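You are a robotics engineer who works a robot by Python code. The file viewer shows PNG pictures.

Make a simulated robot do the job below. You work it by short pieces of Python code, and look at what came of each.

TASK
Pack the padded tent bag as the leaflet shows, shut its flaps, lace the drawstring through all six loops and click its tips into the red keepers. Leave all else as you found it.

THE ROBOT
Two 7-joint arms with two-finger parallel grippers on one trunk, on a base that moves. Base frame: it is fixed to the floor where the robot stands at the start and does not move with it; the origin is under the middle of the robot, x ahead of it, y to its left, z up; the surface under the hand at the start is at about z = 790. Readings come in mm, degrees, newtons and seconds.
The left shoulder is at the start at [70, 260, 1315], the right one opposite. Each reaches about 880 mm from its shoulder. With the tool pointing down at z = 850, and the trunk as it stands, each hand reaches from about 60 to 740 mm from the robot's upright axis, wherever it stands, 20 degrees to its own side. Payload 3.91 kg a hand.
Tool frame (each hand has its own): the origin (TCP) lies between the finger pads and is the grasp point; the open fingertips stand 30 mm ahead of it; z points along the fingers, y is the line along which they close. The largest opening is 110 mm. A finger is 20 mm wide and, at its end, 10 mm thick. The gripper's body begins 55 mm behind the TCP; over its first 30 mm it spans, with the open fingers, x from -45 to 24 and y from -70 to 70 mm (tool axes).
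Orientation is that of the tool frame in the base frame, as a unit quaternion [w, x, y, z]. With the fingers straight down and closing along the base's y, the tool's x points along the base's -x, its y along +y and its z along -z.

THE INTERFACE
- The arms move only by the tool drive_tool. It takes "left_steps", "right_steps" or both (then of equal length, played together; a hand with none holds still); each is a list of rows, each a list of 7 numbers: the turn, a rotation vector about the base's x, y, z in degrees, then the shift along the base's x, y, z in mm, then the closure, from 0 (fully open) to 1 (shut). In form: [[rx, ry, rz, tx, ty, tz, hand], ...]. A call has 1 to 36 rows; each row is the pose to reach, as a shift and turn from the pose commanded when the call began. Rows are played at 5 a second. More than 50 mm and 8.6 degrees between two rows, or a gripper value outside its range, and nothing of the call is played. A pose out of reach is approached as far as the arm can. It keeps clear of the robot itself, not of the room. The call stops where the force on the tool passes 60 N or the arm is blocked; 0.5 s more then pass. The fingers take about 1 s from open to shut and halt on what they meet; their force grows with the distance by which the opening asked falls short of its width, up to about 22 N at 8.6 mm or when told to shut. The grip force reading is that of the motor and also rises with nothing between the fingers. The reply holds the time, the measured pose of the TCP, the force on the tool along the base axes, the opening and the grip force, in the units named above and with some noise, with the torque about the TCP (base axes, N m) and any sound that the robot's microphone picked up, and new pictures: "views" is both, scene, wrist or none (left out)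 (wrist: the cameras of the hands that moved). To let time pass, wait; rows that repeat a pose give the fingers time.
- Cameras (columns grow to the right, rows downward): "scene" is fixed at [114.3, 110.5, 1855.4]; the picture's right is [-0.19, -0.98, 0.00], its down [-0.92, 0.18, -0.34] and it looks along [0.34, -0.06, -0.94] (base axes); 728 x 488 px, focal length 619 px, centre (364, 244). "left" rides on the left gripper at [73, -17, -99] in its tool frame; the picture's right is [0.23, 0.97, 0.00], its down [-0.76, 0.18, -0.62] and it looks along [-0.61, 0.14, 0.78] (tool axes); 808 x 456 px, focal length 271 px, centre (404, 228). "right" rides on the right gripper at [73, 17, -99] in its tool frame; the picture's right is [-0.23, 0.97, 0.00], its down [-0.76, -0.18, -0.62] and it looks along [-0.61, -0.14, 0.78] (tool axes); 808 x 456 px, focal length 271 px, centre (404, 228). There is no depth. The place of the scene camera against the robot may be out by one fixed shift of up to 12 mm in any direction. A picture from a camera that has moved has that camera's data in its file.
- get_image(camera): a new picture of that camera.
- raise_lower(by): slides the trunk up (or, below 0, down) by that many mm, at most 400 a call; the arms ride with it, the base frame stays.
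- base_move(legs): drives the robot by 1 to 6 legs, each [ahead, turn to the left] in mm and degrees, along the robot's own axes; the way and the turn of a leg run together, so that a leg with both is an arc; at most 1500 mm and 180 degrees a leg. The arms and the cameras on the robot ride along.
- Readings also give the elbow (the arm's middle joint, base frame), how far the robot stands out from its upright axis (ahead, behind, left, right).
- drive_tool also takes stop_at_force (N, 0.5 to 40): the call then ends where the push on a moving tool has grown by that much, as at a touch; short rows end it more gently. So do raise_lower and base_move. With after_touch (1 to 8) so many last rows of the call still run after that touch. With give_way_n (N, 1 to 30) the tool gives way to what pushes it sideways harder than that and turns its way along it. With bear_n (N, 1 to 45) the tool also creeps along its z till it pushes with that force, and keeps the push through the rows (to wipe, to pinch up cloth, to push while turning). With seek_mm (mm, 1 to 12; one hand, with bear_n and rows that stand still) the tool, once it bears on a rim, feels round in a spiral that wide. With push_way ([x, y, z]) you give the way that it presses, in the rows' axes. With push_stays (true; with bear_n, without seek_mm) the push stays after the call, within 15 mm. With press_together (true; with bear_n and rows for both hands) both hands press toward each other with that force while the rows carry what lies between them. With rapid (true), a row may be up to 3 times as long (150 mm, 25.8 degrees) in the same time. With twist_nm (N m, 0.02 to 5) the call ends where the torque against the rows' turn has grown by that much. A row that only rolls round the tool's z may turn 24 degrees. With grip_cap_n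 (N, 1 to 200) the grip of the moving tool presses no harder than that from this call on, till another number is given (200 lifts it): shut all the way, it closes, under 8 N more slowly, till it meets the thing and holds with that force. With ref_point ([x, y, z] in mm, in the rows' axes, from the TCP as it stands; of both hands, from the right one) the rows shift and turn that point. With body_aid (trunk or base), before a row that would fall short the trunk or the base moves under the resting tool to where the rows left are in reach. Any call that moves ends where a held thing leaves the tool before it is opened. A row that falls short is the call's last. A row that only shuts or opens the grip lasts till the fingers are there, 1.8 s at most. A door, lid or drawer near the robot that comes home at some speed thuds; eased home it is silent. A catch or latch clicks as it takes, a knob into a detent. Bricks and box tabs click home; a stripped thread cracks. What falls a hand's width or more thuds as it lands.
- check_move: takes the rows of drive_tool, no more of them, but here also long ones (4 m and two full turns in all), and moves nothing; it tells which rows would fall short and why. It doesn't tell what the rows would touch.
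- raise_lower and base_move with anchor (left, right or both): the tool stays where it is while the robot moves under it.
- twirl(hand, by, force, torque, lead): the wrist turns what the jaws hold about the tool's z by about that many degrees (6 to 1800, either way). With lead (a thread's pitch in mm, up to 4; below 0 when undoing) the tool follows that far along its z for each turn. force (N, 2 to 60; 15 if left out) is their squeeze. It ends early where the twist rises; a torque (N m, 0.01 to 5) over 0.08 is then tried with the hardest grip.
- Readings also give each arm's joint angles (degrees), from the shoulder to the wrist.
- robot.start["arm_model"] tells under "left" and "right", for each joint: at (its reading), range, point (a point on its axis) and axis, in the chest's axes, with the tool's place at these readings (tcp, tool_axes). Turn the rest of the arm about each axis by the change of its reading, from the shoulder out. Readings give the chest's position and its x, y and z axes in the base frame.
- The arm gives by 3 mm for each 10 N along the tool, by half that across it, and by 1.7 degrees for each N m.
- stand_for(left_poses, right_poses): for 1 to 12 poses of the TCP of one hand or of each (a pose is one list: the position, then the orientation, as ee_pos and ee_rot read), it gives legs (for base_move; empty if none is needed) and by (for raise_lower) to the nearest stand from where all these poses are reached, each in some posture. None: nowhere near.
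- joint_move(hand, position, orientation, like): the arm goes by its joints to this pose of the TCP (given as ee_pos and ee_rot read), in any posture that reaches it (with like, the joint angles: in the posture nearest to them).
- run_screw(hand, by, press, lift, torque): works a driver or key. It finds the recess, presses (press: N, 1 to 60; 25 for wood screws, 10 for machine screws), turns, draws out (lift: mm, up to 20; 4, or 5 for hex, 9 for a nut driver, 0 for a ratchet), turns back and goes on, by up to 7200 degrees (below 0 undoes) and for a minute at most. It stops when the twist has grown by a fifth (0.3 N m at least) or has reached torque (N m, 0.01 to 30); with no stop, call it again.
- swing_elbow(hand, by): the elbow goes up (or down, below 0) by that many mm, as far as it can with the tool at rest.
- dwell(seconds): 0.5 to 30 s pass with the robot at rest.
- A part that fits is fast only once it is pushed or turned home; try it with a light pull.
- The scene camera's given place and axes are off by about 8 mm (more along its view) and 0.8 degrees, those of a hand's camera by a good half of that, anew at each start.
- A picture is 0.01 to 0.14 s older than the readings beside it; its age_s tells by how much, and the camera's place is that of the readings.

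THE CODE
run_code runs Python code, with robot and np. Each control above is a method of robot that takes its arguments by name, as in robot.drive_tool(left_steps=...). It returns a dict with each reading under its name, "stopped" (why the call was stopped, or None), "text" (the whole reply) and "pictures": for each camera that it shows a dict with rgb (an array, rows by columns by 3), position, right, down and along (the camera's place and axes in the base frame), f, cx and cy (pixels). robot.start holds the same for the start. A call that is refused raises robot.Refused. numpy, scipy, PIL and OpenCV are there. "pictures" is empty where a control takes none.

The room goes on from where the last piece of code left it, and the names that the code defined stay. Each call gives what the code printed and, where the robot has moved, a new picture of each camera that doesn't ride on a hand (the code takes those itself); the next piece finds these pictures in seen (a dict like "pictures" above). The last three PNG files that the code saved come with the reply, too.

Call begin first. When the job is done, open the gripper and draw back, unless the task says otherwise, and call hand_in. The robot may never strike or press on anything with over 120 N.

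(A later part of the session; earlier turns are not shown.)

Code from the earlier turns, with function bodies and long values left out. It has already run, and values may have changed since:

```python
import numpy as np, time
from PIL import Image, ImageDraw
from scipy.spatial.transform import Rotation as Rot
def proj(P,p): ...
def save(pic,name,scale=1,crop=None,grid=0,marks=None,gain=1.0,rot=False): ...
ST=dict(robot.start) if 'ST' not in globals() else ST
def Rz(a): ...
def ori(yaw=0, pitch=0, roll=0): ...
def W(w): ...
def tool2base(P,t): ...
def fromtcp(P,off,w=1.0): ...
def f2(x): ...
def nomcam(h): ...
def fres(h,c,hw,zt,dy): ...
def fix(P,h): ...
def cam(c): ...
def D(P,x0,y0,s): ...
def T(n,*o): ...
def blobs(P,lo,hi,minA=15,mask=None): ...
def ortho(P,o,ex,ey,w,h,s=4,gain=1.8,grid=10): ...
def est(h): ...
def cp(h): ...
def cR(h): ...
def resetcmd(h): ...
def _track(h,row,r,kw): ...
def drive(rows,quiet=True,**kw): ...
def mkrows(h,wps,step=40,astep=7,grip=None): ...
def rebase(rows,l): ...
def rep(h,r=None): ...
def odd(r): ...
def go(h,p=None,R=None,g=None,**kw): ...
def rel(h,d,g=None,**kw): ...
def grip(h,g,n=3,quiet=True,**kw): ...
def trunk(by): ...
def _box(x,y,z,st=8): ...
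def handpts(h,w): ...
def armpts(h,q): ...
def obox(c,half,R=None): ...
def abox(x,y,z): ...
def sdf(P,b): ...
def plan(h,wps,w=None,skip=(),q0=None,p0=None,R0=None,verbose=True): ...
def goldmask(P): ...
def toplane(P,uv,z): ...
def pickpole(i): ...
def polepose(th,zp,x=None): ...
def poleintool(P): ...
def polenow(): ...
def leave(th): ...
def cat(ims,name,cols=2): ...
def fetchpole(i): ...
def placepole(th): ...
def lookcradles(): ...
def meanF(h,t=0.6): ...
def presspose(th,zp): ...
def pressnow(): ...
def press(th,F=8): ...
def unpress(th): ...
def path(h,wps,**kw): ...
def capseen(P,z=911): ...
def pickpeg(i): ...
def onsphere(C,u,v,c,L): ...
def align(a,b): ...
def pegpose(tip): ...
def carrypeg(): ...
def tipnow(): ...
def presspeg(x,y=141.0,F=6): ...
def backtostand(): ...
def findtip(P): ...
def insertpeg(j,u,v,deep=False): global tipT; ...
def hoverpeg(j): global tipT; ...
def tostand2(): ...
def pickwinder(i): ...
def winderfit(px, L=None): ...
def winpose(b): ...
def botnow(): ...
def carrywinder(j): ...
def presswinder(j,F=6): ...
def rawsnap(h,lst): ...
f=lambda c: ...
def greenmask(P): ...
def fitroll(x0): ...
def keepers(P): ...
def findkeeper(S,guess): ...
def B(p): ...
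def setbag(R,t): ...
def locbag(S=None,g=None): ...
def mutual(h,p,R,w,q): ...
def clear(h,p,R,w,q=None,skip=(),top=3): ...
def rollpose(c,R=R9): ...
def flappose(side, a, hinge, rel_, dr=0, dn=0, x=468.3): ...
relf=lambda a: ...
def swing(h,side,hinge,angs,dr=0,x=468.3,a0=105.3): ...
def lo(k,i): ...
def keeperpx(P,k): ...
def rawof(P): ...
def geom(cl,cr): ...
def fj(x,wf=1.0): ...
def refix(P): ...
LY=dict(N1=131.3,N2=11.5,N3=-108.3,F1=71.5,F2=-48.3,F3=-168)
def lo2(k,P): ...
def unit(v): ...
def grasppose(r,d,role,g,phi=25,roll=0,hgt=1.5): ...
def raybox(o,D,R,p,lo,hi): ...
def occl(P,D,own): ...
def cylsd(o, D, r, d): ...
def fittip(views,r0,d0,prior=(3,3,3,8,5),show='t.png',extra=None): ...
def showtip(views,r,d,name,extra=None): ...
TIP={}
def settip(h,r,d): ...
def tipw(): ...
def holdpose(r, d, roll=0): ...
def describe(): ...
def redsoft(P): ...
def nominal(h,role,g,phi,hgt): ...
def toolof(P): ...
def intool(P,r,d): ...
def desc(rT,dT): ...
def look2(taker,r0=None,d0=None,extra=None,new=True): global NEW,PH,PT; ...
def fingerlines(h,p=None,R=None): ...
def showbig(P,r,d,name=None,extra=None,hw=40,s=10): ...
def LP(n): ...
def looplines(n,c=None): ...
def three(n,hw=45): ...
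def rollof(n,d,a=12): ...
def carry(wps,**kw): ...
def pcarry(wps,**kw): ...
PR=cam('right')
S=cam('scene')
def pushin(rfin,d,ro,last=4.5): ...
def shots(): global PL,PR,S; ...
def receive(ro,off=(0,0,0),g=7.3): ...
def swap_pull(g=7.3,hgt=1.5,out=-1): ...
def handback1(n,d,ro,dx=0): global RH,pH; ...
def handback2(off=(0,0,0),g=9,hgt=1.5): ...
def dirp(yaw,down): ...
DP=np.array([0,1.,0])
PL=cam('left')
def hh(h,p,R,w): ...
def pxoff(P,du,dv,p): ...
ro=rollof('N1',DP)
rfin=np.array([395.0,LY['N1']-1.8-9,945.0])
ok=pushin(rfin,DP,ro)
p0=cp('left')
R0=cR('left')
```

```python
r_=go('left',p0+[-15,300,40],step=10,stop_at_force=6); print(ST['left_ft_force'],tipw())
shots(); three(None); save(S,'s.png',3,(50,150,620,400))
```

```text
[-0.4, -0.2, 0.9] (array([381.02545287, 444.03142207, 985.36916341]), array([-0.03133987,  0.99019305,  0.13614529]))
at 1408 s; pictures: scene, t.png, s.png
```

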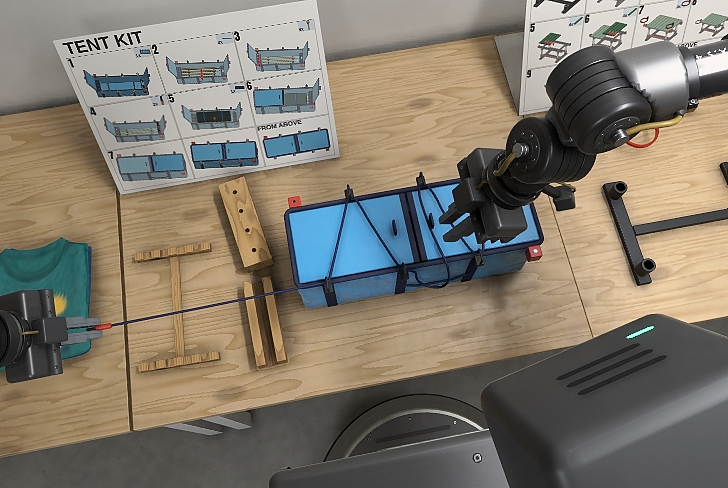

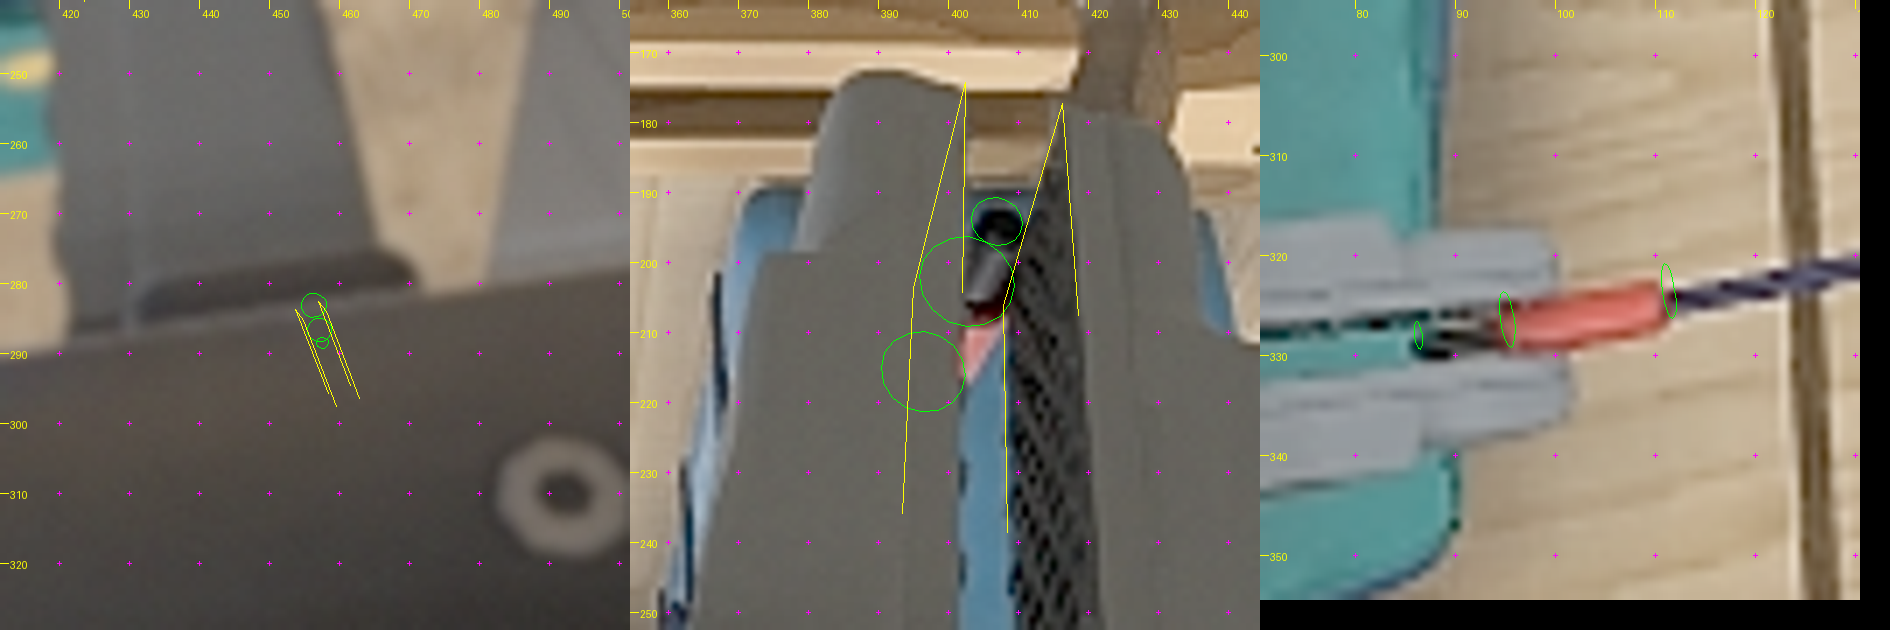

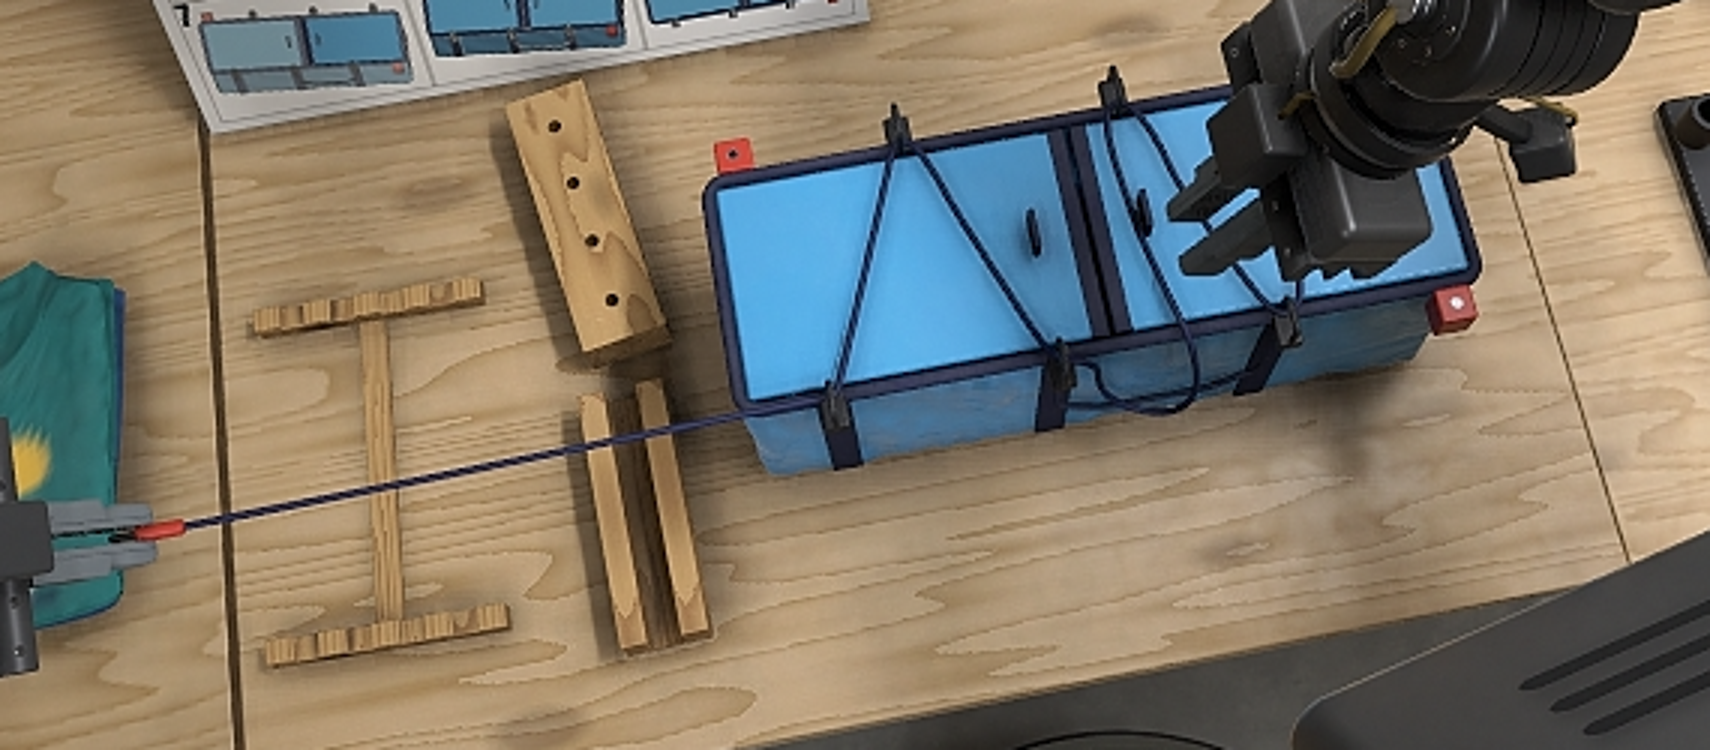

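```python
def axial(phi=85,x0=3,g=12):
    dT=np.array([-np.cos(np.radians(phi)),0,np.sin(np.radians(phi))]); return np.array([x0,0,30.])-g*dT,dT
def axpose(r,d,xdir,rT,dT):
    # pose that puts (rT,dT) on (r,d) with the tool's +x side toward xdir
    d=unit(d); e=unit(np.array(xdir,float)-d*(np.array(xdir,float)@d)); eT=unit(np.array([1.,0,0])-dT*dT[0])
    R=Rot.from_matrix(np.array([d,e,np.cross(d,e)]).T@np.array([dT,eT,np.cross(dT,eT)]))
    return np.array(r,float)-R.apply(rT),R
dH=dirp(90,25); rH=np.array([450,200,1030.])
q=pcarry([((400,380,1020),dirp(90,5),0),(rH,dH,0)])
rT,dT=axial(); pH,RH=axpose(rH,dH,(0,0,-1),rT,dT)
q=plan('right',[(pH-dH*60+[0,0,10],RH),(pH-dH*15,RH),(pH,RH)],w=20)
KL=np.array([545.6,160.6,935.]); DZ=np.array([0,0,-1.])
for xd in ((0,-1,0),(-0.5,-0.87,0),(-0.87,-0.5,0),(-1,0,0)):
    p_,R_=axpose(KL+[0,0,45],DZ,xd,rT,dT); print(xd)
    plan('right',[(p_+[-30,0,40],R_),(p_,R_),(p_-[0,0,23],R_)],w=8,q0=q,p0=pH,R0=RH)
```

```text
[ 400.  421. 1034.] ikerr 0.0 [  84   77 -108  103  -51   28   28] [(192.7, 'finger', 'table'), (234.1, 'finger', 'winders'), (245.6, 'finger', 'pegs')]
[ 450.  243. 1029.] ikerr 0.0 [  71   61 -102  104  -25   29   45] [(89.5, 'finger', 'wallL'), (90.5, 'finger', 'lidL'), (94.5, 'finger', 'wallN')]
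[ 450.  132. 1078.] ikerr 0.0 [ 68  15 -92 101 -26  -7  69] [(92.3, 'cam', 'N2'), (96.0, 'cam', 'tabL'), (104.2, 'finger', 'N1')]
[ 450.  173. 1049.] ikerr 0.0 [ 66   9 -93  93 -24  -7  66] [(69.7, 'cam', 'N2'), (73.5, 'cam', 'tabL'), (82.0, 'cam', 'lidL')]
[ 450.  186. 1043.] ikerr 0.3 [ 65   7 -94  90 -24  -6  65] [(70.0, 'cam', 'N2'), (73.7, 'cam', 'tabL'), (75.7, 'cam', 'lidL')]
(0, -1, 0)
[ 516.  166. 1038.] ikerr 46.2 [ 82 -20 -91  54 -81  -9  73] [(72.9, 'finger', 'keepL'), (74.1, 'finger', 'lidL'), (74.9, 'finger', 'wallL')]
[546. 166. 998.] ikerr 76.8 [ 73 -20 -87  38 -81 -15  57] [(33.0, 'finger', 'keepL'), (34.7, 'finger', 'lidL'), (35.0, 'finger', 'wallL')]
[546. 166. 975.] ikerr 82.4 [ 71 -20 -87  38 -81 -17  56] [(10.2, 'finger', 'keepL'), (12.2, 'finger', 'wallL'), (12.3, 'finger', 'wallF')]
(-0.5, -0.87, 0)
[ 518.  165. 1038.] ikerr 47.1 [ 82 -20 -91  52 -81  -7 101] [(72.9, 'finger', 'keepL'), (73.9, 'finger', 'lidL'), (74.9, 'finger', 'wallF')]
[548. 165. 998.] ikerr 70.5 [ 74 -20 -87  38 -81 -13  86] [(32.9, 'finger', 'keepL'), (35.7, 'finger', 'lidL'), (35.9, 'finger', 'wallF')]
[548. 165. 975.] ikerr 81.6 [ 71 -20 -87  36 -81 -15  84] [(10.0, 'finger', 'keepL'), (13.0, 'finger', 'lidL'), (13.2, 'finger', 'wallF')]
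(-0.87, -0.5, 0)
[ 520.  163. 1038.] ikerr 43.6 [ 82 -20 -90  50 -81  -5 130] [(72.9, 'finger', 'keepL'), (73.9, 'finger', 'lidL'), (74.9, 'finger', 'wallF')]
[550. 163. 998.] ikerr 72.2 [ 76 -20 -91  38 -81  -6 118] [(32.9, 'finger', 'keepL'), (36.1, 'finger', 'lidL'), (36.6, 'finger', 'wallF')]
[550. 163. 975.] ikerr 82.8 [ 73 -20 -91  36 -81  -8 116] [(9.9, 'finger', 'keepL'), (13.6, 'finger', 'wallF'), (13.6, 'finger', 'wallL')]
(-1, 0, 0)
[ 521.  161. 1038.] ikerr 36.8 [ 81 -20 -89  49 -81  -5 158] [(72.5, 'finger', 'lidL'), (73.6, 'finger', 'wallL'), (77.1, 'finger', 'keepL')]
[551. 161. 998.] ikerr 94.0 [  83  -20 -114   46  -72   20  158] [(33.2, 'finger', 'keepL'), (37.3, 'finger', 'wallF'), (37.3, 'finger', 'wallL')]
[551. 161. 975.] ikerr 102.5 [  81  -20 -114   45  -73   18  157] [(10.3, 'finger', 'keepL'), (15.3, 'finger', 'wallF'), (15.3, 'finger', 'wallL')]
at 1408 s; pictures: none, as the robot has not moved
```

```python
print([ (j['range']) for j in robot.start['arm_model']['right']['joints']] if 'joints' in robot.start['arm_model']['right'] else robot.start['arm_model']['right'])
def hd(a): return np.array([np.cos(np.radians(a)),np.sin(np.radians(a)),0])
for phi in (60,50,40):
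    rT,dT=axial(phi,-4,9.5)
    dH=dirp(90,10); rH=np.array([430,130,1030.]); pH,RH=axpose(rH,dH,(0,0,-1),rT,dT)
    print('phi',phi); q=plan('right',[(pH,RH)],w=20)
    wps=[axpose((430,60,1050),dirp(90,45),(0,-1,-1),rT,dT)]+[axpose((440,40,1030),DZ,hd(a),rT,dT) if a>-90 else axpose((430,0,1050),dirp(90,90-(90-phi)),(0,-1,0),rT,dT) for a in(-90,)]
    # hand upright, yaw round, then lean
    R1=wps[-1][1]; p1=wps[-1][0]
    wps+=[(p1,Rz(70)*R1),(p1+[20,20,0],Rz(135)*R1)]
    wps+=[axpose(KL+[-25,-10,75],DZ,hd(45),rT,dT),axpose(KL+[0,0,45],DZ,hd(45),rT,dT),axpose(KL+[0,0,22],DZ,hd(45),rT,dT)]
    plan('right',wps,w=8,q0=q,p0=pH,R0=RH)
```

```text
{'at': [115.61, -7.23, -99.08, 124.79, -65.3, 13.89, -136.93], 'range': [[-66.0, 170.0], [-23.0, 147.0], [-147.0, 147.0], [2.0, 144.0], [-84.0, 84.0], [-115.0, 115.0], [-172.0, 172.0]], 'point': [[69.8, -188.1, 0.0], [69.8, -260.5, 0.0], [171.4, -246.2, 48.7], [406.9, -182.5, 156.3], [302.2, 8.1, 69.6], [315.8, 20.8, -5.6], [315.8, 20.8, -60.6]], 'axis': [[0.0, -1.0, -0.0003], [0.4324, 0.0002, -0.9017], [0.8945, 0.1257, 0.429], [-0.4449, 0.1563, 0.8818], [0.7097, 0.6622, 0.2407], [-0.6822, 0.7312, 0.0], [0.0004, 0.0004, -1.0]], 'slides': [False, False, False, False, False, False, False], 'tcp': [315.9, 20.9, -195.6], 'tool_axes': [[-1.0, 0.0009, -0.0004], [0.0009, 1.0, 0.0004], [0.0004, 0.0004, -1.0]]}
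phi 60
[ 430.  114. 1045.] ikerr 0.0 [ 70  14 -95 103 -33 -12  73] [(63.6, 'finger', 'N1'), (81.6, 'cam', 'N2'), (84.6, 'finger', 'lidL')]
[ 430.   55. 1071.] ikerr 0.1 [  90    2 -100  103  -66   -4  100] [(70.4, 'finger', 'N1'), (89.1, 'finger', 'lidL'), (90.5, 'finger', 'wallN')]
[ 430.    1. 1072.] ikerr 0.0 [  95   -1 -104  103  -76    2  103] [(87.2, 'finger', 'N2'), (90.8, 'finger', 'tabL'), (107.5, 'finger', 'lidL')]
[ 430.    1. 1072.] ikerr 0.0 [  99   -2 -110  104  -68    4   35] [(87.9, 'finger', 'N2'), (91.8, 'finger', 'tabL'), (100.4, 'finger', 'tabR')]
[ 450.   21. 1072.] ikerr 0.1 [ 104   -6 -117   98  -60   10  -32] [(88.9, 'finger', 'N2'), (91.5, 'finger', 'tabL'), (98.4, 'finger', 'tabR')]
[ 512.  142. 1028.] ikerr 0.0 [  94  -12 -120   87  -42  -19  -38] [(64.3, 'finger', 'F1'), (76.3, 'finger', 'lidL'), (80.1, 'finger', 'wallF')]
[537. 152. 998.] ikerr 0.0 [  90  -14 -123   77  -38  -16  -43] [(33.5, 'finger', 'keepL'), (34.9, 'finger', 'lidL'), (35.5, 'finger', 'wallF')]
[537. 152. 975.] ikerr 0.0 [  87  -15 -124   74  -36  -16  -45] [(10.5, 'finger', 'keepL'), (12.5, 'finger', 'wallF'), (12.5, 'finger', 'wallL')]
phi 50
[ 430.  117. 1049.] ikerr 0.3 [ 77   9 -97 102 -43 -13  83] [(65.4, 'finger', 'N1'), (86.4, 'finger', 'lidL'), (87.4, 'finger', 'wallN')]
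[ 430.   60. 1073.] ikerr 0.0 [  94   -6 -102   96  -72    1  102] [(72.6, 'finger', 'N1'), (90.9, 'finger', 'lidL'), (92.3, 'finger', 'wallN')]
[ 430.    2. 1073.] ikerr 0.0 [  95   -1 -104  103  -76    2  103] [(89.0, 'finger', 'N2'), (92.6, 'finger', 'tabL'), (100.2, 'finger', 'tabR')]
[ 430.    2. 1073.] ikerr 0.0 [  99   -2 -110  104  -68    5   35] [(88.9, 'finger', 'N2'), (92.7, 'finger', 'tabL'), (100.9, 'finger', 'tabR')]
[ 450.   22. 1073.] ikerr 0.1 [ 104   -7 -117   97  -60   10  -31] [(89.8, 'finger', 'N2'), (92.5, 'finger', 'tabL'), (99.7, 'finger', 'tabR')]
[ 509.  139. 1026.] ikerr 0.0 [  91   -8 -121   94  -33  -33  -41] [(63.6, 'finger', 'lidL'), (63.8, 'finger', 'keepL'), (64.6, 'finger', 'wallF')]
[534. 149. 996.] ikerr 0.0 [  87  -10 -124   84  -28  -29  -47] [(32.6, 'finger', 'keepL'), (34.1, 'finger', 'lidL'), (34.7, 'finger', 'wallF')]
[534. 149. 973.] ikerr 0.0 [  85  -11 -126   82  -26  -29  -49] [(9.6, 'finger', 'keepL'), (11.7, 'finger', 'wallF'), (11.7, 'finger', 'wallL')]
phi 40
[ 430.  121. 1052.] ikerr 0.0 [ 83   2 -99  99 -52 -11  91] [(67.4, 'finger', 'N1'), (88.4, 'finger', 'lidL'), (89.4, 'finger', 'wallN')]
[ 430.   65. 1074.] ikerr 0.0 [  96  -14 -105   88  -79    8  101] [(74.9, 'finger', 'N1'), (93.0, 'finger', 'lidL'), (94.4, 'finger', 'wallN')]
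[ 430.    3. 1074.] ikerr 0.0 [  95   -1 -104  103  -76    2  103] [(90.2, 'finger', 'N2'), (93.8, 'finger', 'tabL'), (101.7, 'finger', 'tabR')]
[ 430.    3. 1074.] ikerr 0.0 [ 100   -2 -110  104  -68    5   35] [(90.0, 'finger', 'N2'), (93.8, 'finger', 'tabL'), (103.3, 'finger', 'tabR')]
[ 450.   23. 1074.] ikerr 0.1 [ 104   -7 -117   97  -60   11  -31] [(90.9, 'finger', 'N2'), (93.7, 'finger', 'tabL'), (101.2, 'finger', 'tabR')]
[ 506.  136. 1023.] ikerr 0.2 [  88   -5 -125   98  -19  -45  -51] [(62.9, 'finger', 'keepL'), (62.9, 'finger', 'lidL'), (63.9, 'finger', 'wallF')]
[531. 146. 993.] ikerr 0.0 [  85   -7 -128   89  -14  -40  -55] [(31.9, 'finger', 'keepL'), (33.5, 'finger', 'lidL'), (33.9, 'finger', 'wallF')]
[531. 146. 970.] ikerr 0.0 [  82   -8 -130   86  -10  -40  -57] [(8.9, 'finger', 'keepL'), (11.0, 'finger', 'wallF'), (11.0, 'finger', 'wallL')]
at 1408 s; pictures: none, as the robot has not moved
```

```python
for phi,x0 in ((75,1),(70,0)):
    rT,dT=axial(phi,x0,10.5)
    dH=dirp(90,20); rH=np.array([440,150,1030.]); pH,RH=axpose(rH,dH,(0,0,-1),rT,dT)
    print('phi',phi); q=plan('right',[(pH,RH)],w=20)
    wps=[axpose((440,130,1030),dirp(90,45),(0,-1,-1),rT,dT),axpose((440,120,1030),dirp(45,55),hd(-45)*0.7+[0,0,-0.3],rT,dT),axpose((460,130,1025),dirp(45,75),hd(10),rT,dT)]
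    wps+=[axpose(KL+[-35,-10,80],DZ,hd(45),rT,dT),axpose(KL+[0,0,45],DZ,hd(45),rT,dT),axpose(KL+[0,0,22],DZ,hd(45),rT,dT)]
    plan('right',wps,w=8,q0=q,p0=pH,R0=RH)
```

```text
phi 75
[ 440.  136. 1044.] ikerr 0.0 [ 68  13 -94  99 -28 -10  69] [(68.1, 'finger', 'N1'), (80.5, 'cam', 'N2'), (88.6, 'finger', 'lidL')]
[ 440.  123. 1049.] ikerr 0.0 [ 82   2 -97  96 -53 -10  89] [(66.2, 'finger', 'N1'), (84.8, 'finger', 'lidL'), (87.7, 'finger', 'wallN')]
[ 428.  120. 1046.] ikerr 0.0 [  90  -20 -110  101  -79  -37   97] [(62.3, 'finger', 'N1'), (79.7, 'finger', 'lidL'), (83.6, 'finger', 'wallN')]
[ 448.  125. 1041.] ikerr 0.0 [  97  -18 -117   98  -60  -26   17] [(61.9, 'finger', 'N1'), (78.5, 'finger', 'lidL'), (83.0, 'finger', 'wallN')]
[ 504.  144. 1033.] ikerr 0.0 [  98  -20 -123   76  -48    4  -35] [(68.7, 'finger', 'lidL'), (70.8, 'finger', 'wallL'), (71.0, 'finger', 'wallF')]
[539. 154. 998.] ikerr 0.1 [  84  -20 -111   56  -59   -3  -56] [(32.7, 'finger', 'keepL'), (33.7, 'finger', 'lidL'), (34.7, 'finger', 'wallF')]
[539. 154. 975.] ikerr 0.2 [  79  -20 -107   52  -61   -7  -62] [(9.7, 'finger', 'keepL'), (10.8, 'finger', 'lidL'), (11.7, 'finger', 'wallF')]
phi 70
[ 440.  137. 1046.] ikerr 0.3 [ 71  11 -95  99 -33 -11  73] [(68.0, 'finger', 'N1'), (88.5, 'finger', 'lidL'), (90.0, 'finger', 'wallN')]
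[ 440.  125. 1050.] ikerr 0.0 [ 84  -2 -98  93 -57  -8  92] [(66.2, 'finger', 'N1'), (84.8, 'finger', 'lidL'), (87.8, 'finger', 'wallN')]
[ 427.  121. 1046.] ikerr 14.3 [  89  -20 -109  100  -81  -37   96] [(62.0, 'finger', 'N1'), (79.1, 'finger', 'lidL'), (83.2, 'finger', 'wallN')]
[ 447.  125. 1040.] ikerr 10.9 [  91  -18 -112   99  -69  -35   19] [(61.8, 'finger', 'N1'), (78.0, 'finger', 'lidL'), (82.8, 'finger', 'wallN')]
[ 503.  143. 1033.] ikerr 0.1 [  94  -15 -116   80  -52   -7  -39] [(68.1, 'finger', 'lidL'), (70.1, 'finger', 'wallL'), (70.3, 'finger', 'wallF')]
[538. 153. 998.] ikerr 0.0 [  89  -18 -120   66  -48   -3  -46] [(32.1, 'finger', 'keepL'), (33.2, 'finger', 'lidL'), (34.1, 'finger', 'wallF')]
[538. 153. 975.] ikerr 0.0 [  86  -19 -122   64  -46   -4  -48] [(9.1, 'finger', 'keepL'), (10.4, 'finger', 'lidL'), (11.1, 'finger', 'wallF')]
at 1408 s; pictures: none, as the robot has not moved
```

```python
rT,dT=axial(65,-2,10)
dH=dirp(90,15); rH=np.array([440,165,1025.])
WA=[((400,360,1020),dirp(90,0),0),(rH,dH,0)]
pcarry(WA); carry(WA,step=20)
r,d=tipw(); pH,RH=axpose(r,d,(0,0,-1),rT,dT)
print(hh('right',pH,RH,20))
WR=[(pH-dH*70+[0,0,15],RH,W(22)),(pH-dH*18+[0,0,3],RH)]
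plan('right',WR+[(pH,RH)],w=22)
path('right',WR,step=20)
shots(); three(None); cat([save(PL,None,1,gain=1.3),save(PR,None,1,gain=1.3)],'a.png',2)
```

```text
[ 400.  400. 1037.] ikerr 0.0 [  85   76 -107  109  -52   20   33] [(191.0, 'finger', 'table'), (232.7, 'finger', 'winders'), (245.2, 'finger', 'pegs')]
[ 440.  208. 1032.] ikerr 0.0 [  75   58 -102  112  -32   14   51] [(75.1, 'finger', 'lidL'), (75.2, 'finger', 'wallL'), (77.7, 'finger', 'wallN')]
[(6.1, 'finger', 'finger'), (77.9, 'finger', 'body'), (81.9, 'body', 'body'), (90.5, 'body', 'finger')]
[ 440.   83. 1073.] ikerr 0.0 [ 73  19 -94 107 -35 -10  75] [(79.3, 'hand', 'other'), (97.3, 'finger', 'N1'), (113.4, 'finger', 'lidL')]
[ 440.  133. 1048.] ikerr 0.0 [ 71  11 -95  99 -33 -11  73] [(24.0, 'hand', 'other'), (69.5, 'finger', 'N1'), (83.4, 'cam', 'N2')]
[ 440.  150. 1040.] ikerr 0.0 [ 70   8 -95  96 -33 -11  72] [(6.3, 'hand', 'other'), (68.6, 'finger', 'N1'), (76.1, 'cam', 'N2')]
at 1414 s; pictures: scene, t.png, a.png
```

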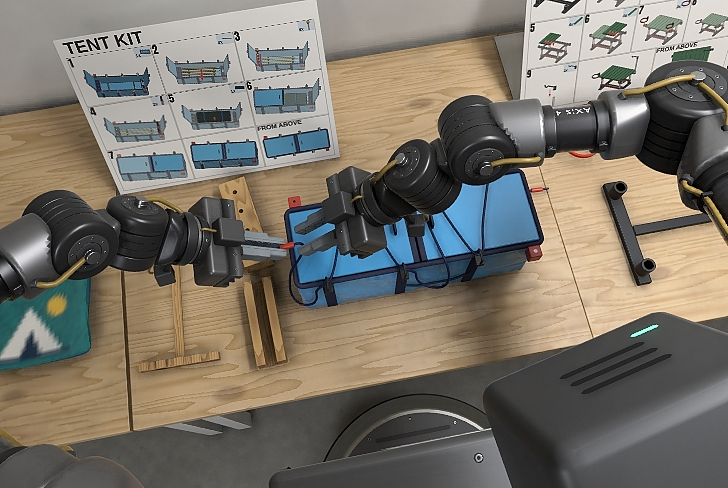

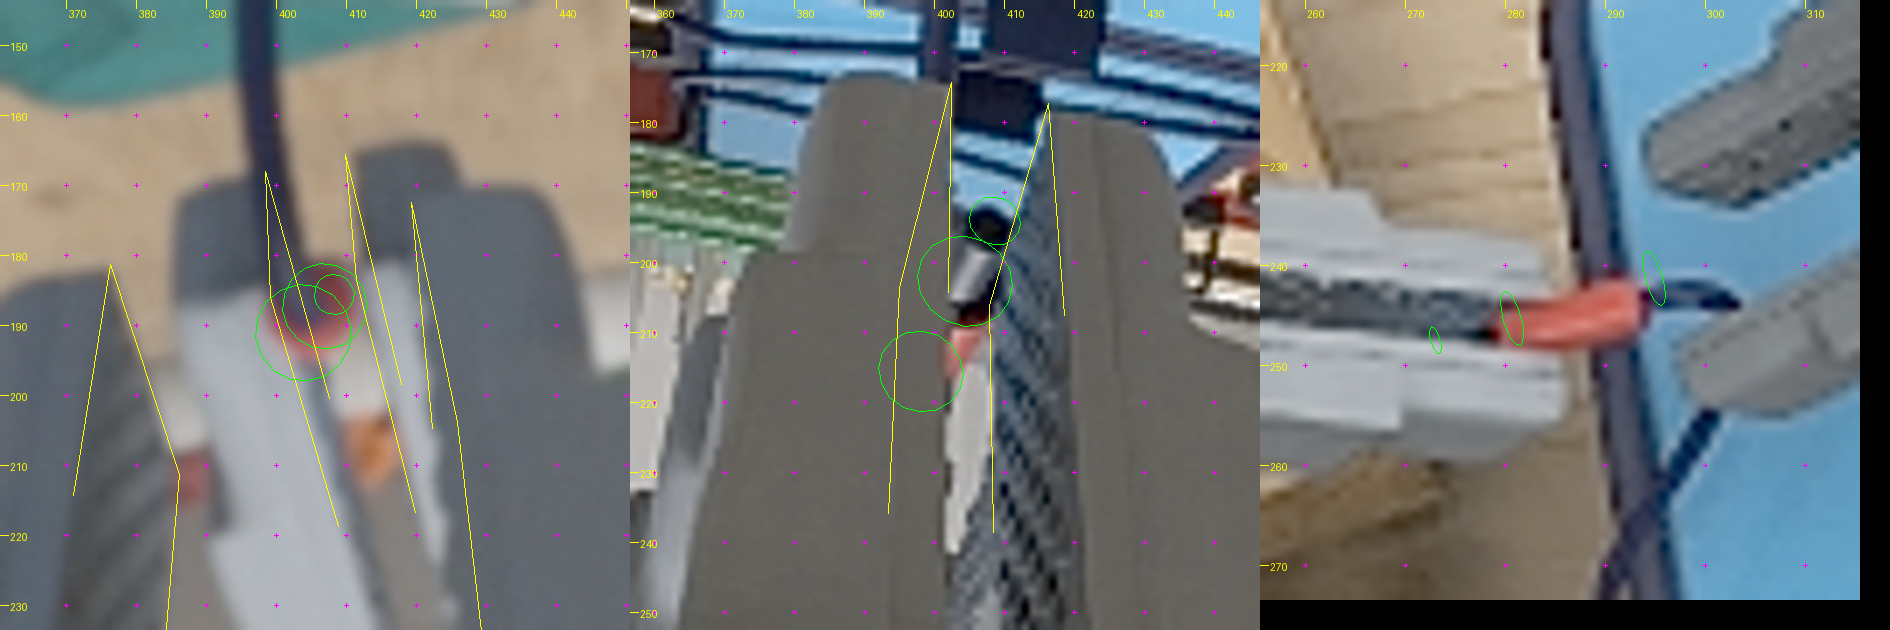

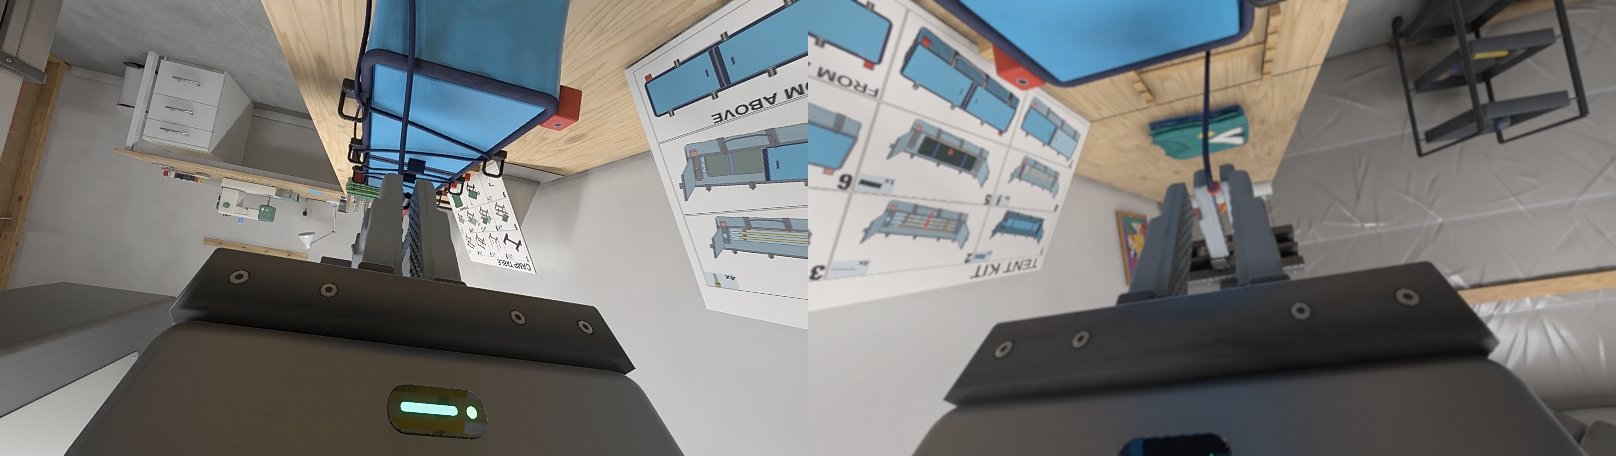

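```python
r,d=tipw(); r2=r+pxoff(PR,1.0,-2.3,r); d2=dirp(90,13); print(r2-r)
pH,RH=axpose(r2,d2,(0,0,-1),rT,dT); print(hh('right',pH,RH,20))
r_=go('right',pH,RH,g=W(18),step=3,stop_at_force=4); print(meanF('right',0.5),ST['left_ft_force'])
shots(); three(None)
```

```text
[-0.79915973  0.06499973 -1.2158451 ]
[(5.5, 'finger', 'finger'), (78.4, 'finger', 'body'), (84.6, 'body', 'body'), (89.9, 'body', 'finger')]
[-1.2  0.3  0.5] [-0.3, 0.0, 0.2]
at 1417 s; pictures: scene, t.png
```

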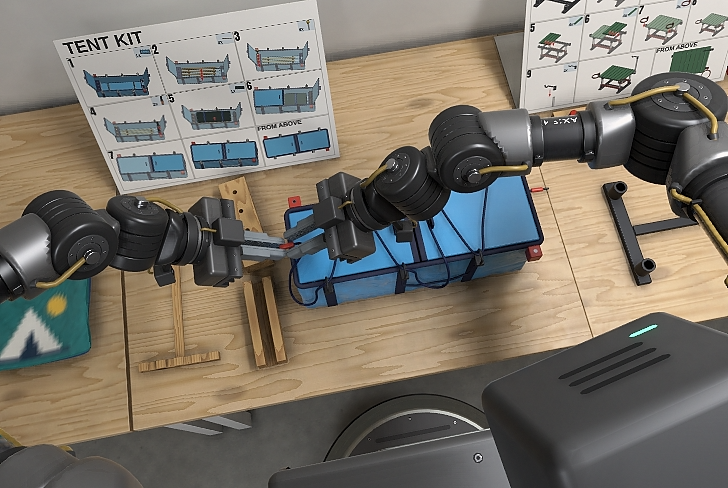

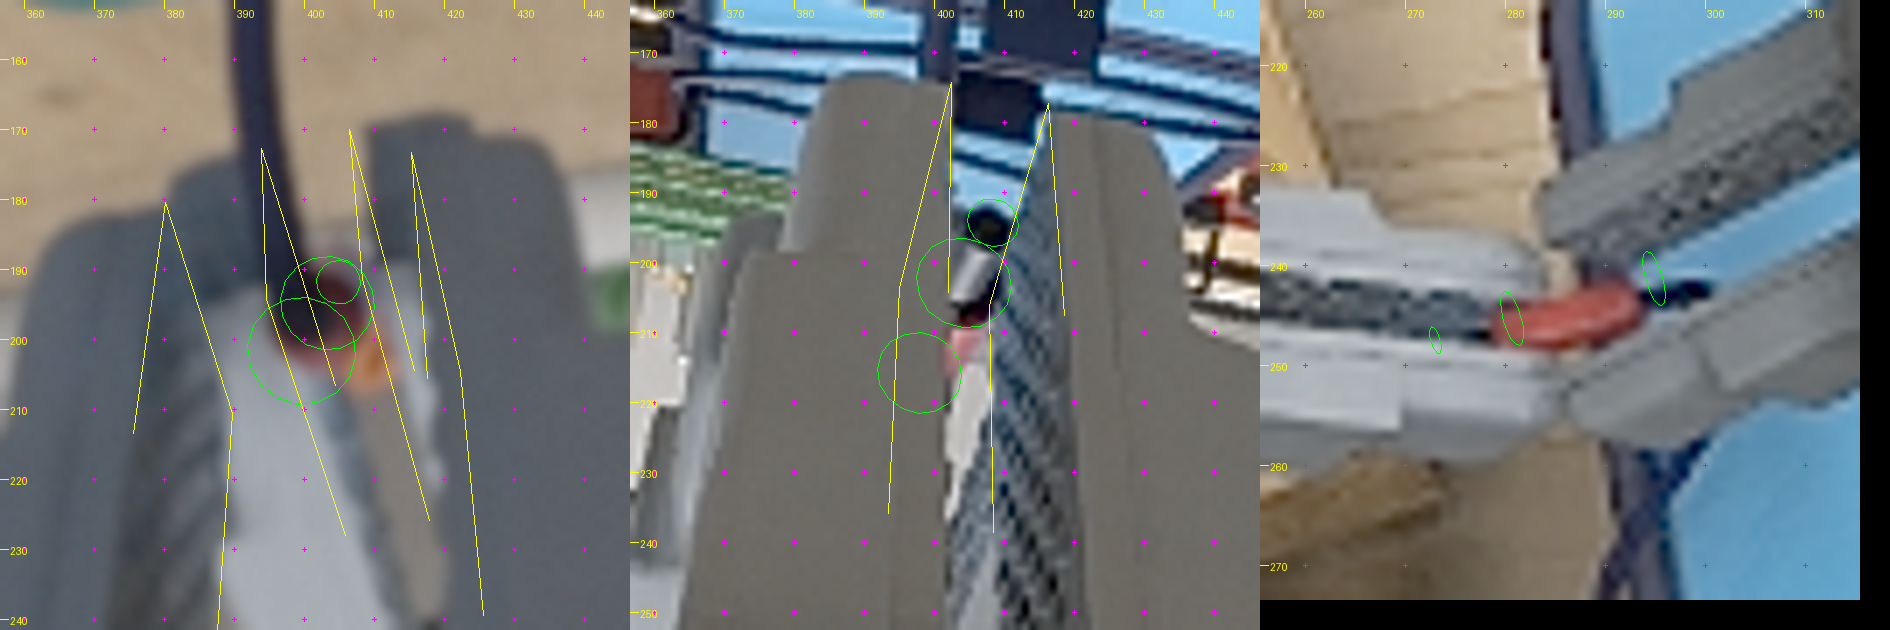

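```python
rel('right',d2*1.5,step=2); print(meanF('right',0.5))
w=grip('right',1,n=4); print(w,meanF('right',0.5),ST['left_ft_force'])
assert 5.8<w<7.8
grip('left',W(24),n=3)
rT,dT=axial(65,-2,11.5); TIP.update(h='right',r=rT,d=dT)
rel('left',[0,25,2],step=8); rel('left',[0,40,15],step=15)
shots(); three(None); rep('right')
```

```text
[-1.1  0.2 -0.4]
6.9 [-0.9  0.5 -0.1] [1.2, 0.2, -0.3]
right pos [ 440.   151.4 1038.1] z [-0.01  0.79 -0.62] F [0.4, -0.1, 0.7] w 6.9 q [ 68   9 -94  96 -32 -11  70]
at 1423 s; pictures: scene, t.png
```

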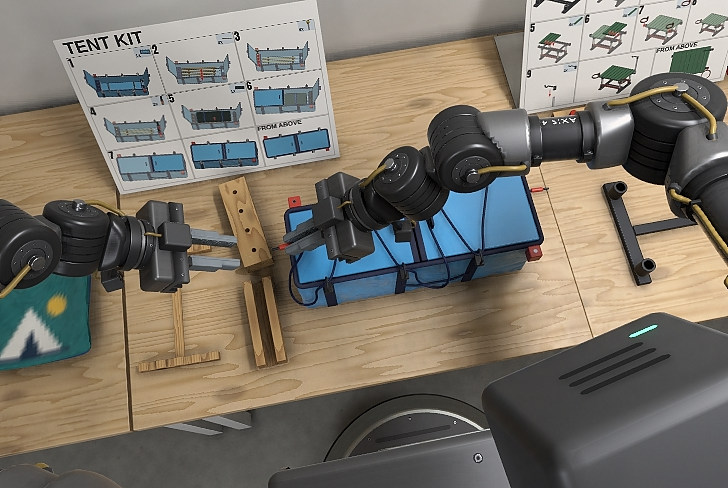

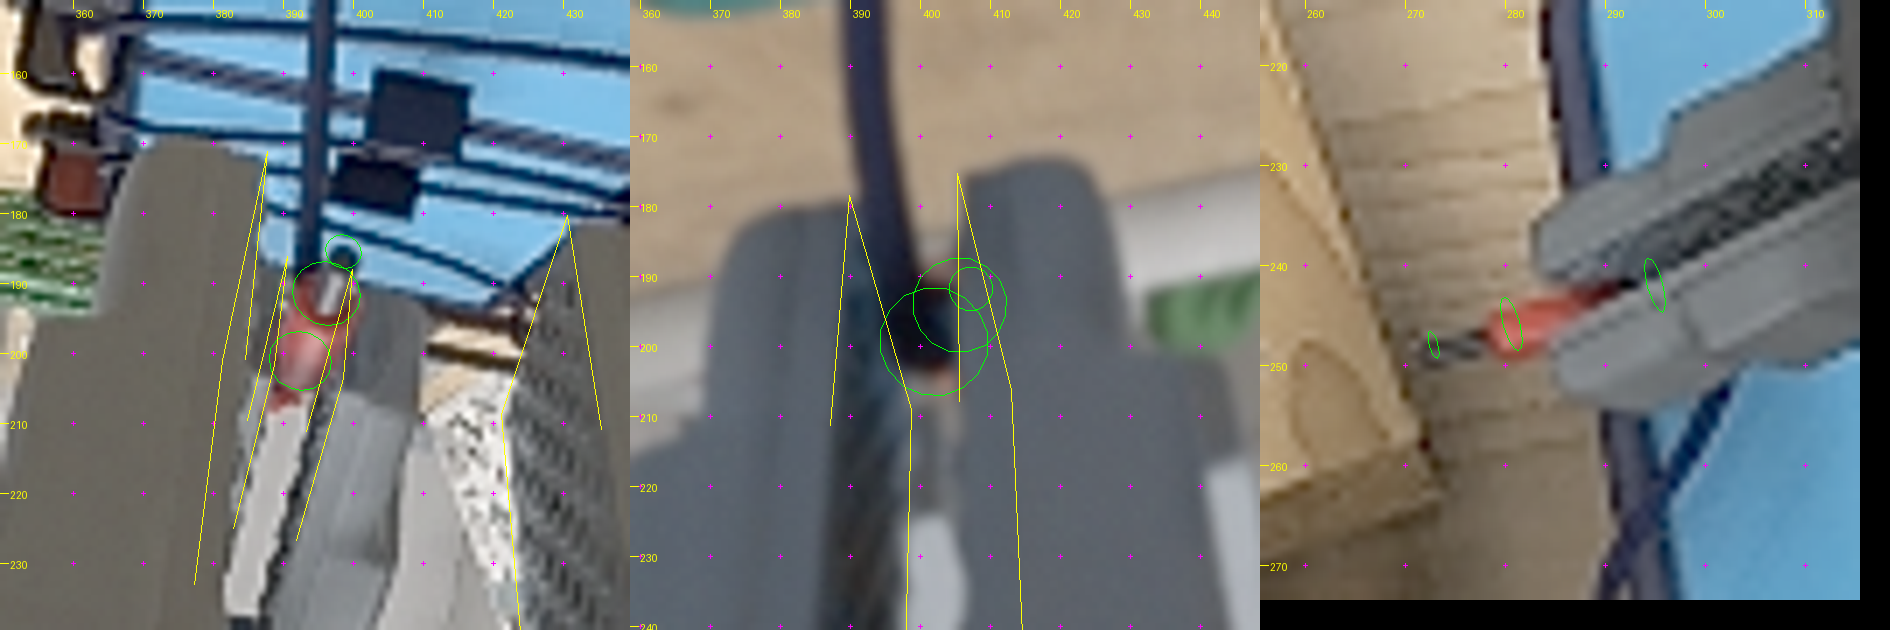

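```python
plan('left',[((400,340,1050),ori(-90,35))]); go('left',(400,340,1050),ori(-90,35),step=25)
pK,RK=axpose(KL+[-45,0,85],DZ,hd(45),rT,dT)
Rt=lambda a: RK*Rot.from_rotvec([0,0,np.radians(a)])
A=np.arange(-180,180,5); a0=A[np.argmin([(Rt(a)*cR('right').inv()).magnitude() for a in A])]; print(a0)
pm=np.array([465,150,1040.])
WR=[(pm,Rt(a0)),(pm,Rt(a0*2/3)),(pm+[5,0,0],Rt(a0/3)),(pK,RK)]
q=plan('right',WR+[axpose(KL+[0,0,45],DZ,hd(45),rT,dT),axpose(KL+[0,0,22],DZ,hd(45),rT,dT)],w=8)
```

```text
[ 400.  340. 1050.] ikerr 0.0 [  87   72 -109  116  -47   16   43] [(86.5, 'hand', 'other'), (140.6, 'finger', 'wallL'), (141.3, 'finger', 'wallN')]
145
[ 465.  150. 1040.] ikerr 0.1 [ 82 -11 -98  88 -67 -27 104] [(68.7, 'finger', 'N1'), (76.5, 'finger', 'lidL'), (77.5, 'finger', 'wallL')]
[ 465.  150. 1040.] ikerr 0.2 [  89  -13 -107   90  -59  -22   61] [(72.6, 'finger', 'lidL'), (75.5, 'finger', 'wallL'), (75.8, 'finger', 'N1')]
[ 470.  150. 1040.] ikerr 0.2 [  95  -15 -117   90  -49  -17   18] [(72.5, 'finger', 'lidL'), (75.6, 'finger', 'wallL'), (79.0, 'finger', 'N1')]
[ 493.  153. 1037.] ikerr 0.2 [ 101  -19 -128   87  -38   -9  -28] [(71.8, 'finger', 'lidL'), (75.5, 'finger', 'wallL'), (82.6, 'finger', 'wallF')]
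[538. 153. 997.] ikerr 0.0 [  94  -20 -132   73  -34   -5  -36] [(31.1, 'finger', 'keepL'), (32.4, 'finger', 'lidL'), (33.1, 'finger', 'wallF')]
[538. 153. 974.] ikerr 0.0 [  91  -20 -132   71  -34   -6  -39] [(8.1, 'finger', 'keepL'), (9.9, 'finger', 'lidL'), (10.1, 'finger', 'wallF')]
at 1424 s; pictures: scene
```

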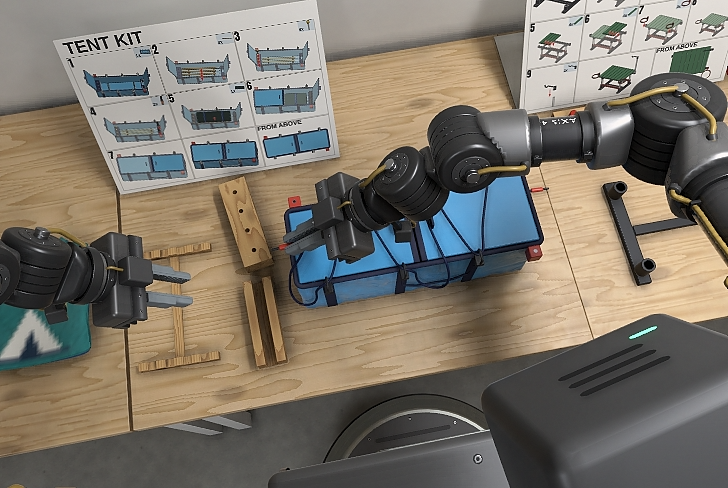

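```python
path('right',WR,step=20,astep=6)
def pinpose(p,a=45,d=DZ): return axpose(np.array(p,float)-34*unit(d),d,hd(a),TIP['r'],TIP['d'])
path('right',[pinpose(KL+[-15,0,35]),pinpose(KL+[0,0,20])],step=10,stop_at_force=5); rep('right')
def viewpose(K,a,dist=50,lean=25,dz=30): return np.array(K)+hd(a)*dist+[0,0,dz],ori(a-180,lean)
V1=viewpose(KL,90,55,28,25); V2=viewpose(KL,150,65,30,42)
q=plan('left',[(V1[0]+[-30,60,40],V1[1]),V1],w=50)
plan('left',[(V1[0]+[-30,30,30],ori(-60,30)),V2],w=50,q0=q,p0=V1[0],R0=V1[1])
save(cam('scene'),'s.png',3,(200,100,560,360))
```

```text
right pos [ 538.4  153.3 1006.8] z [ 0.3   0.3  -0.91] F [0.5, -0.2, 0.1] w 6.9 q [  86  -15 -117   71  -45  -12  -48]
[ 516.  276. 1000.] ikerr 0.0 [  82   48 -109   93  -45   13   46] [(71.7, 'hand', 'other'), (92.9, 'finger', 'keepL'), (93.9, 'finger', 'wallL')]
[546. 216. 960.] ikerr 0.0 [  77   37 -109   84  -42   12   47] [(22.6, 'finger', 'wallL'), (24.4, 'finger', 'wallF'), (24.8, 'finger', 'keepL')]
[516. 246. 990.] ikerr 0.0 [  74   51 -102  105  -38  -10   75] [(30.6, 'finger', 'wallL'), (32.7, 'finger', 'lidL'), (33.0, 'hand', 'other')]
[489. 193. 977.] ikerr 0.1 [  69   43 -102  116  -42  -41  114] [(2.9, 'hand', 'other'), (13.0, 'finger', 'lidL'), (14.0, 'finger', 'wallL')]
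at 1435 s; pictures: scene, s.png
```

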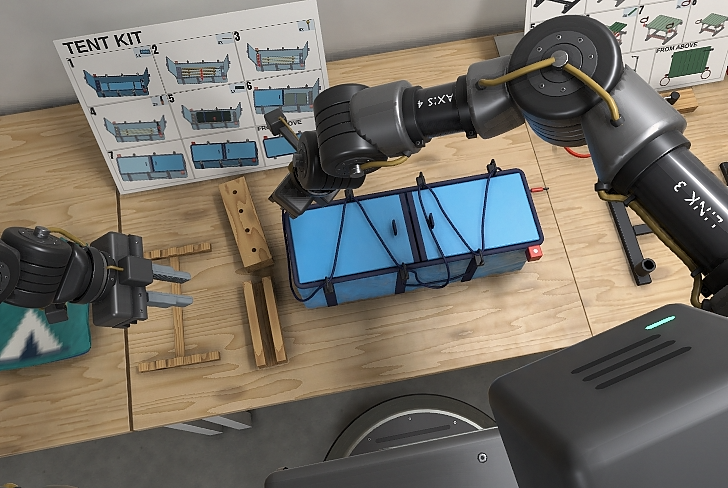

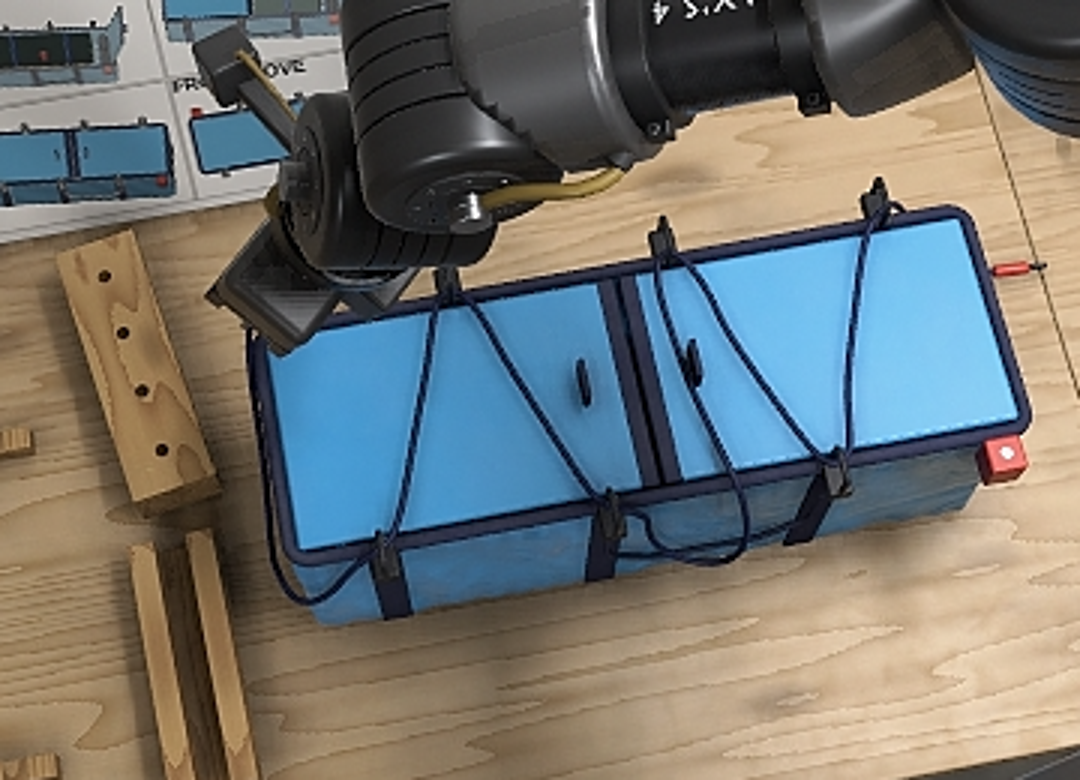

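```python
V1=viewpose(KL,90,60,28,25)
path('left',[(V1[0]+[-30,60,40],V1[1],W(60)),V1],step=20)
def ring(c,rad): return [np.array(c)+rad*hd(a) for a in range(0,361,20)]
def kview(P,K,hw=40,s=10):
    r,d=tipw(); return showbig(P,r+8*d,d,None,[ring(K,2.5),[r+22*d,r+34*d],[K,K+[0,0,5]]],hw=hw,s=s) if False else _kv(P,K,hw,s)
def _kv(P,K,hw,s):
    r,d=tipw(); u,v=np.round(proj(P,(r+22*d+np.array(K))/2)).astype(int); cr=(u-hw,v-hw,u+hw,v+hw); im=save(P,None,s,cr,gain=1.5,grid=10); dr=ImageDraw.Draw(im)
    T_=lambda p:tuple((proj(P,p)-cr[:2]+0.5)*s)
    dr.line([T_(p) for p in ring(K,2.5)],fill=(255,255,0))
    for a,rad in((22,4),(34,2)): dr.line([T_(p) for p in ring(r+a*d,rad)],fill=(0,255,0))
    return im
PL1=cam('left'); PR=cam('right')
cat([kview(PL1,KL),kview(PR,KL)],'t.png',2); cat([save(PL1,None,1,gain=1.3),save(PR,None,1,gain=1.3)],'a.png',2)
```

```text
at 1438 s; pictures: scene, t.png, a.png
```

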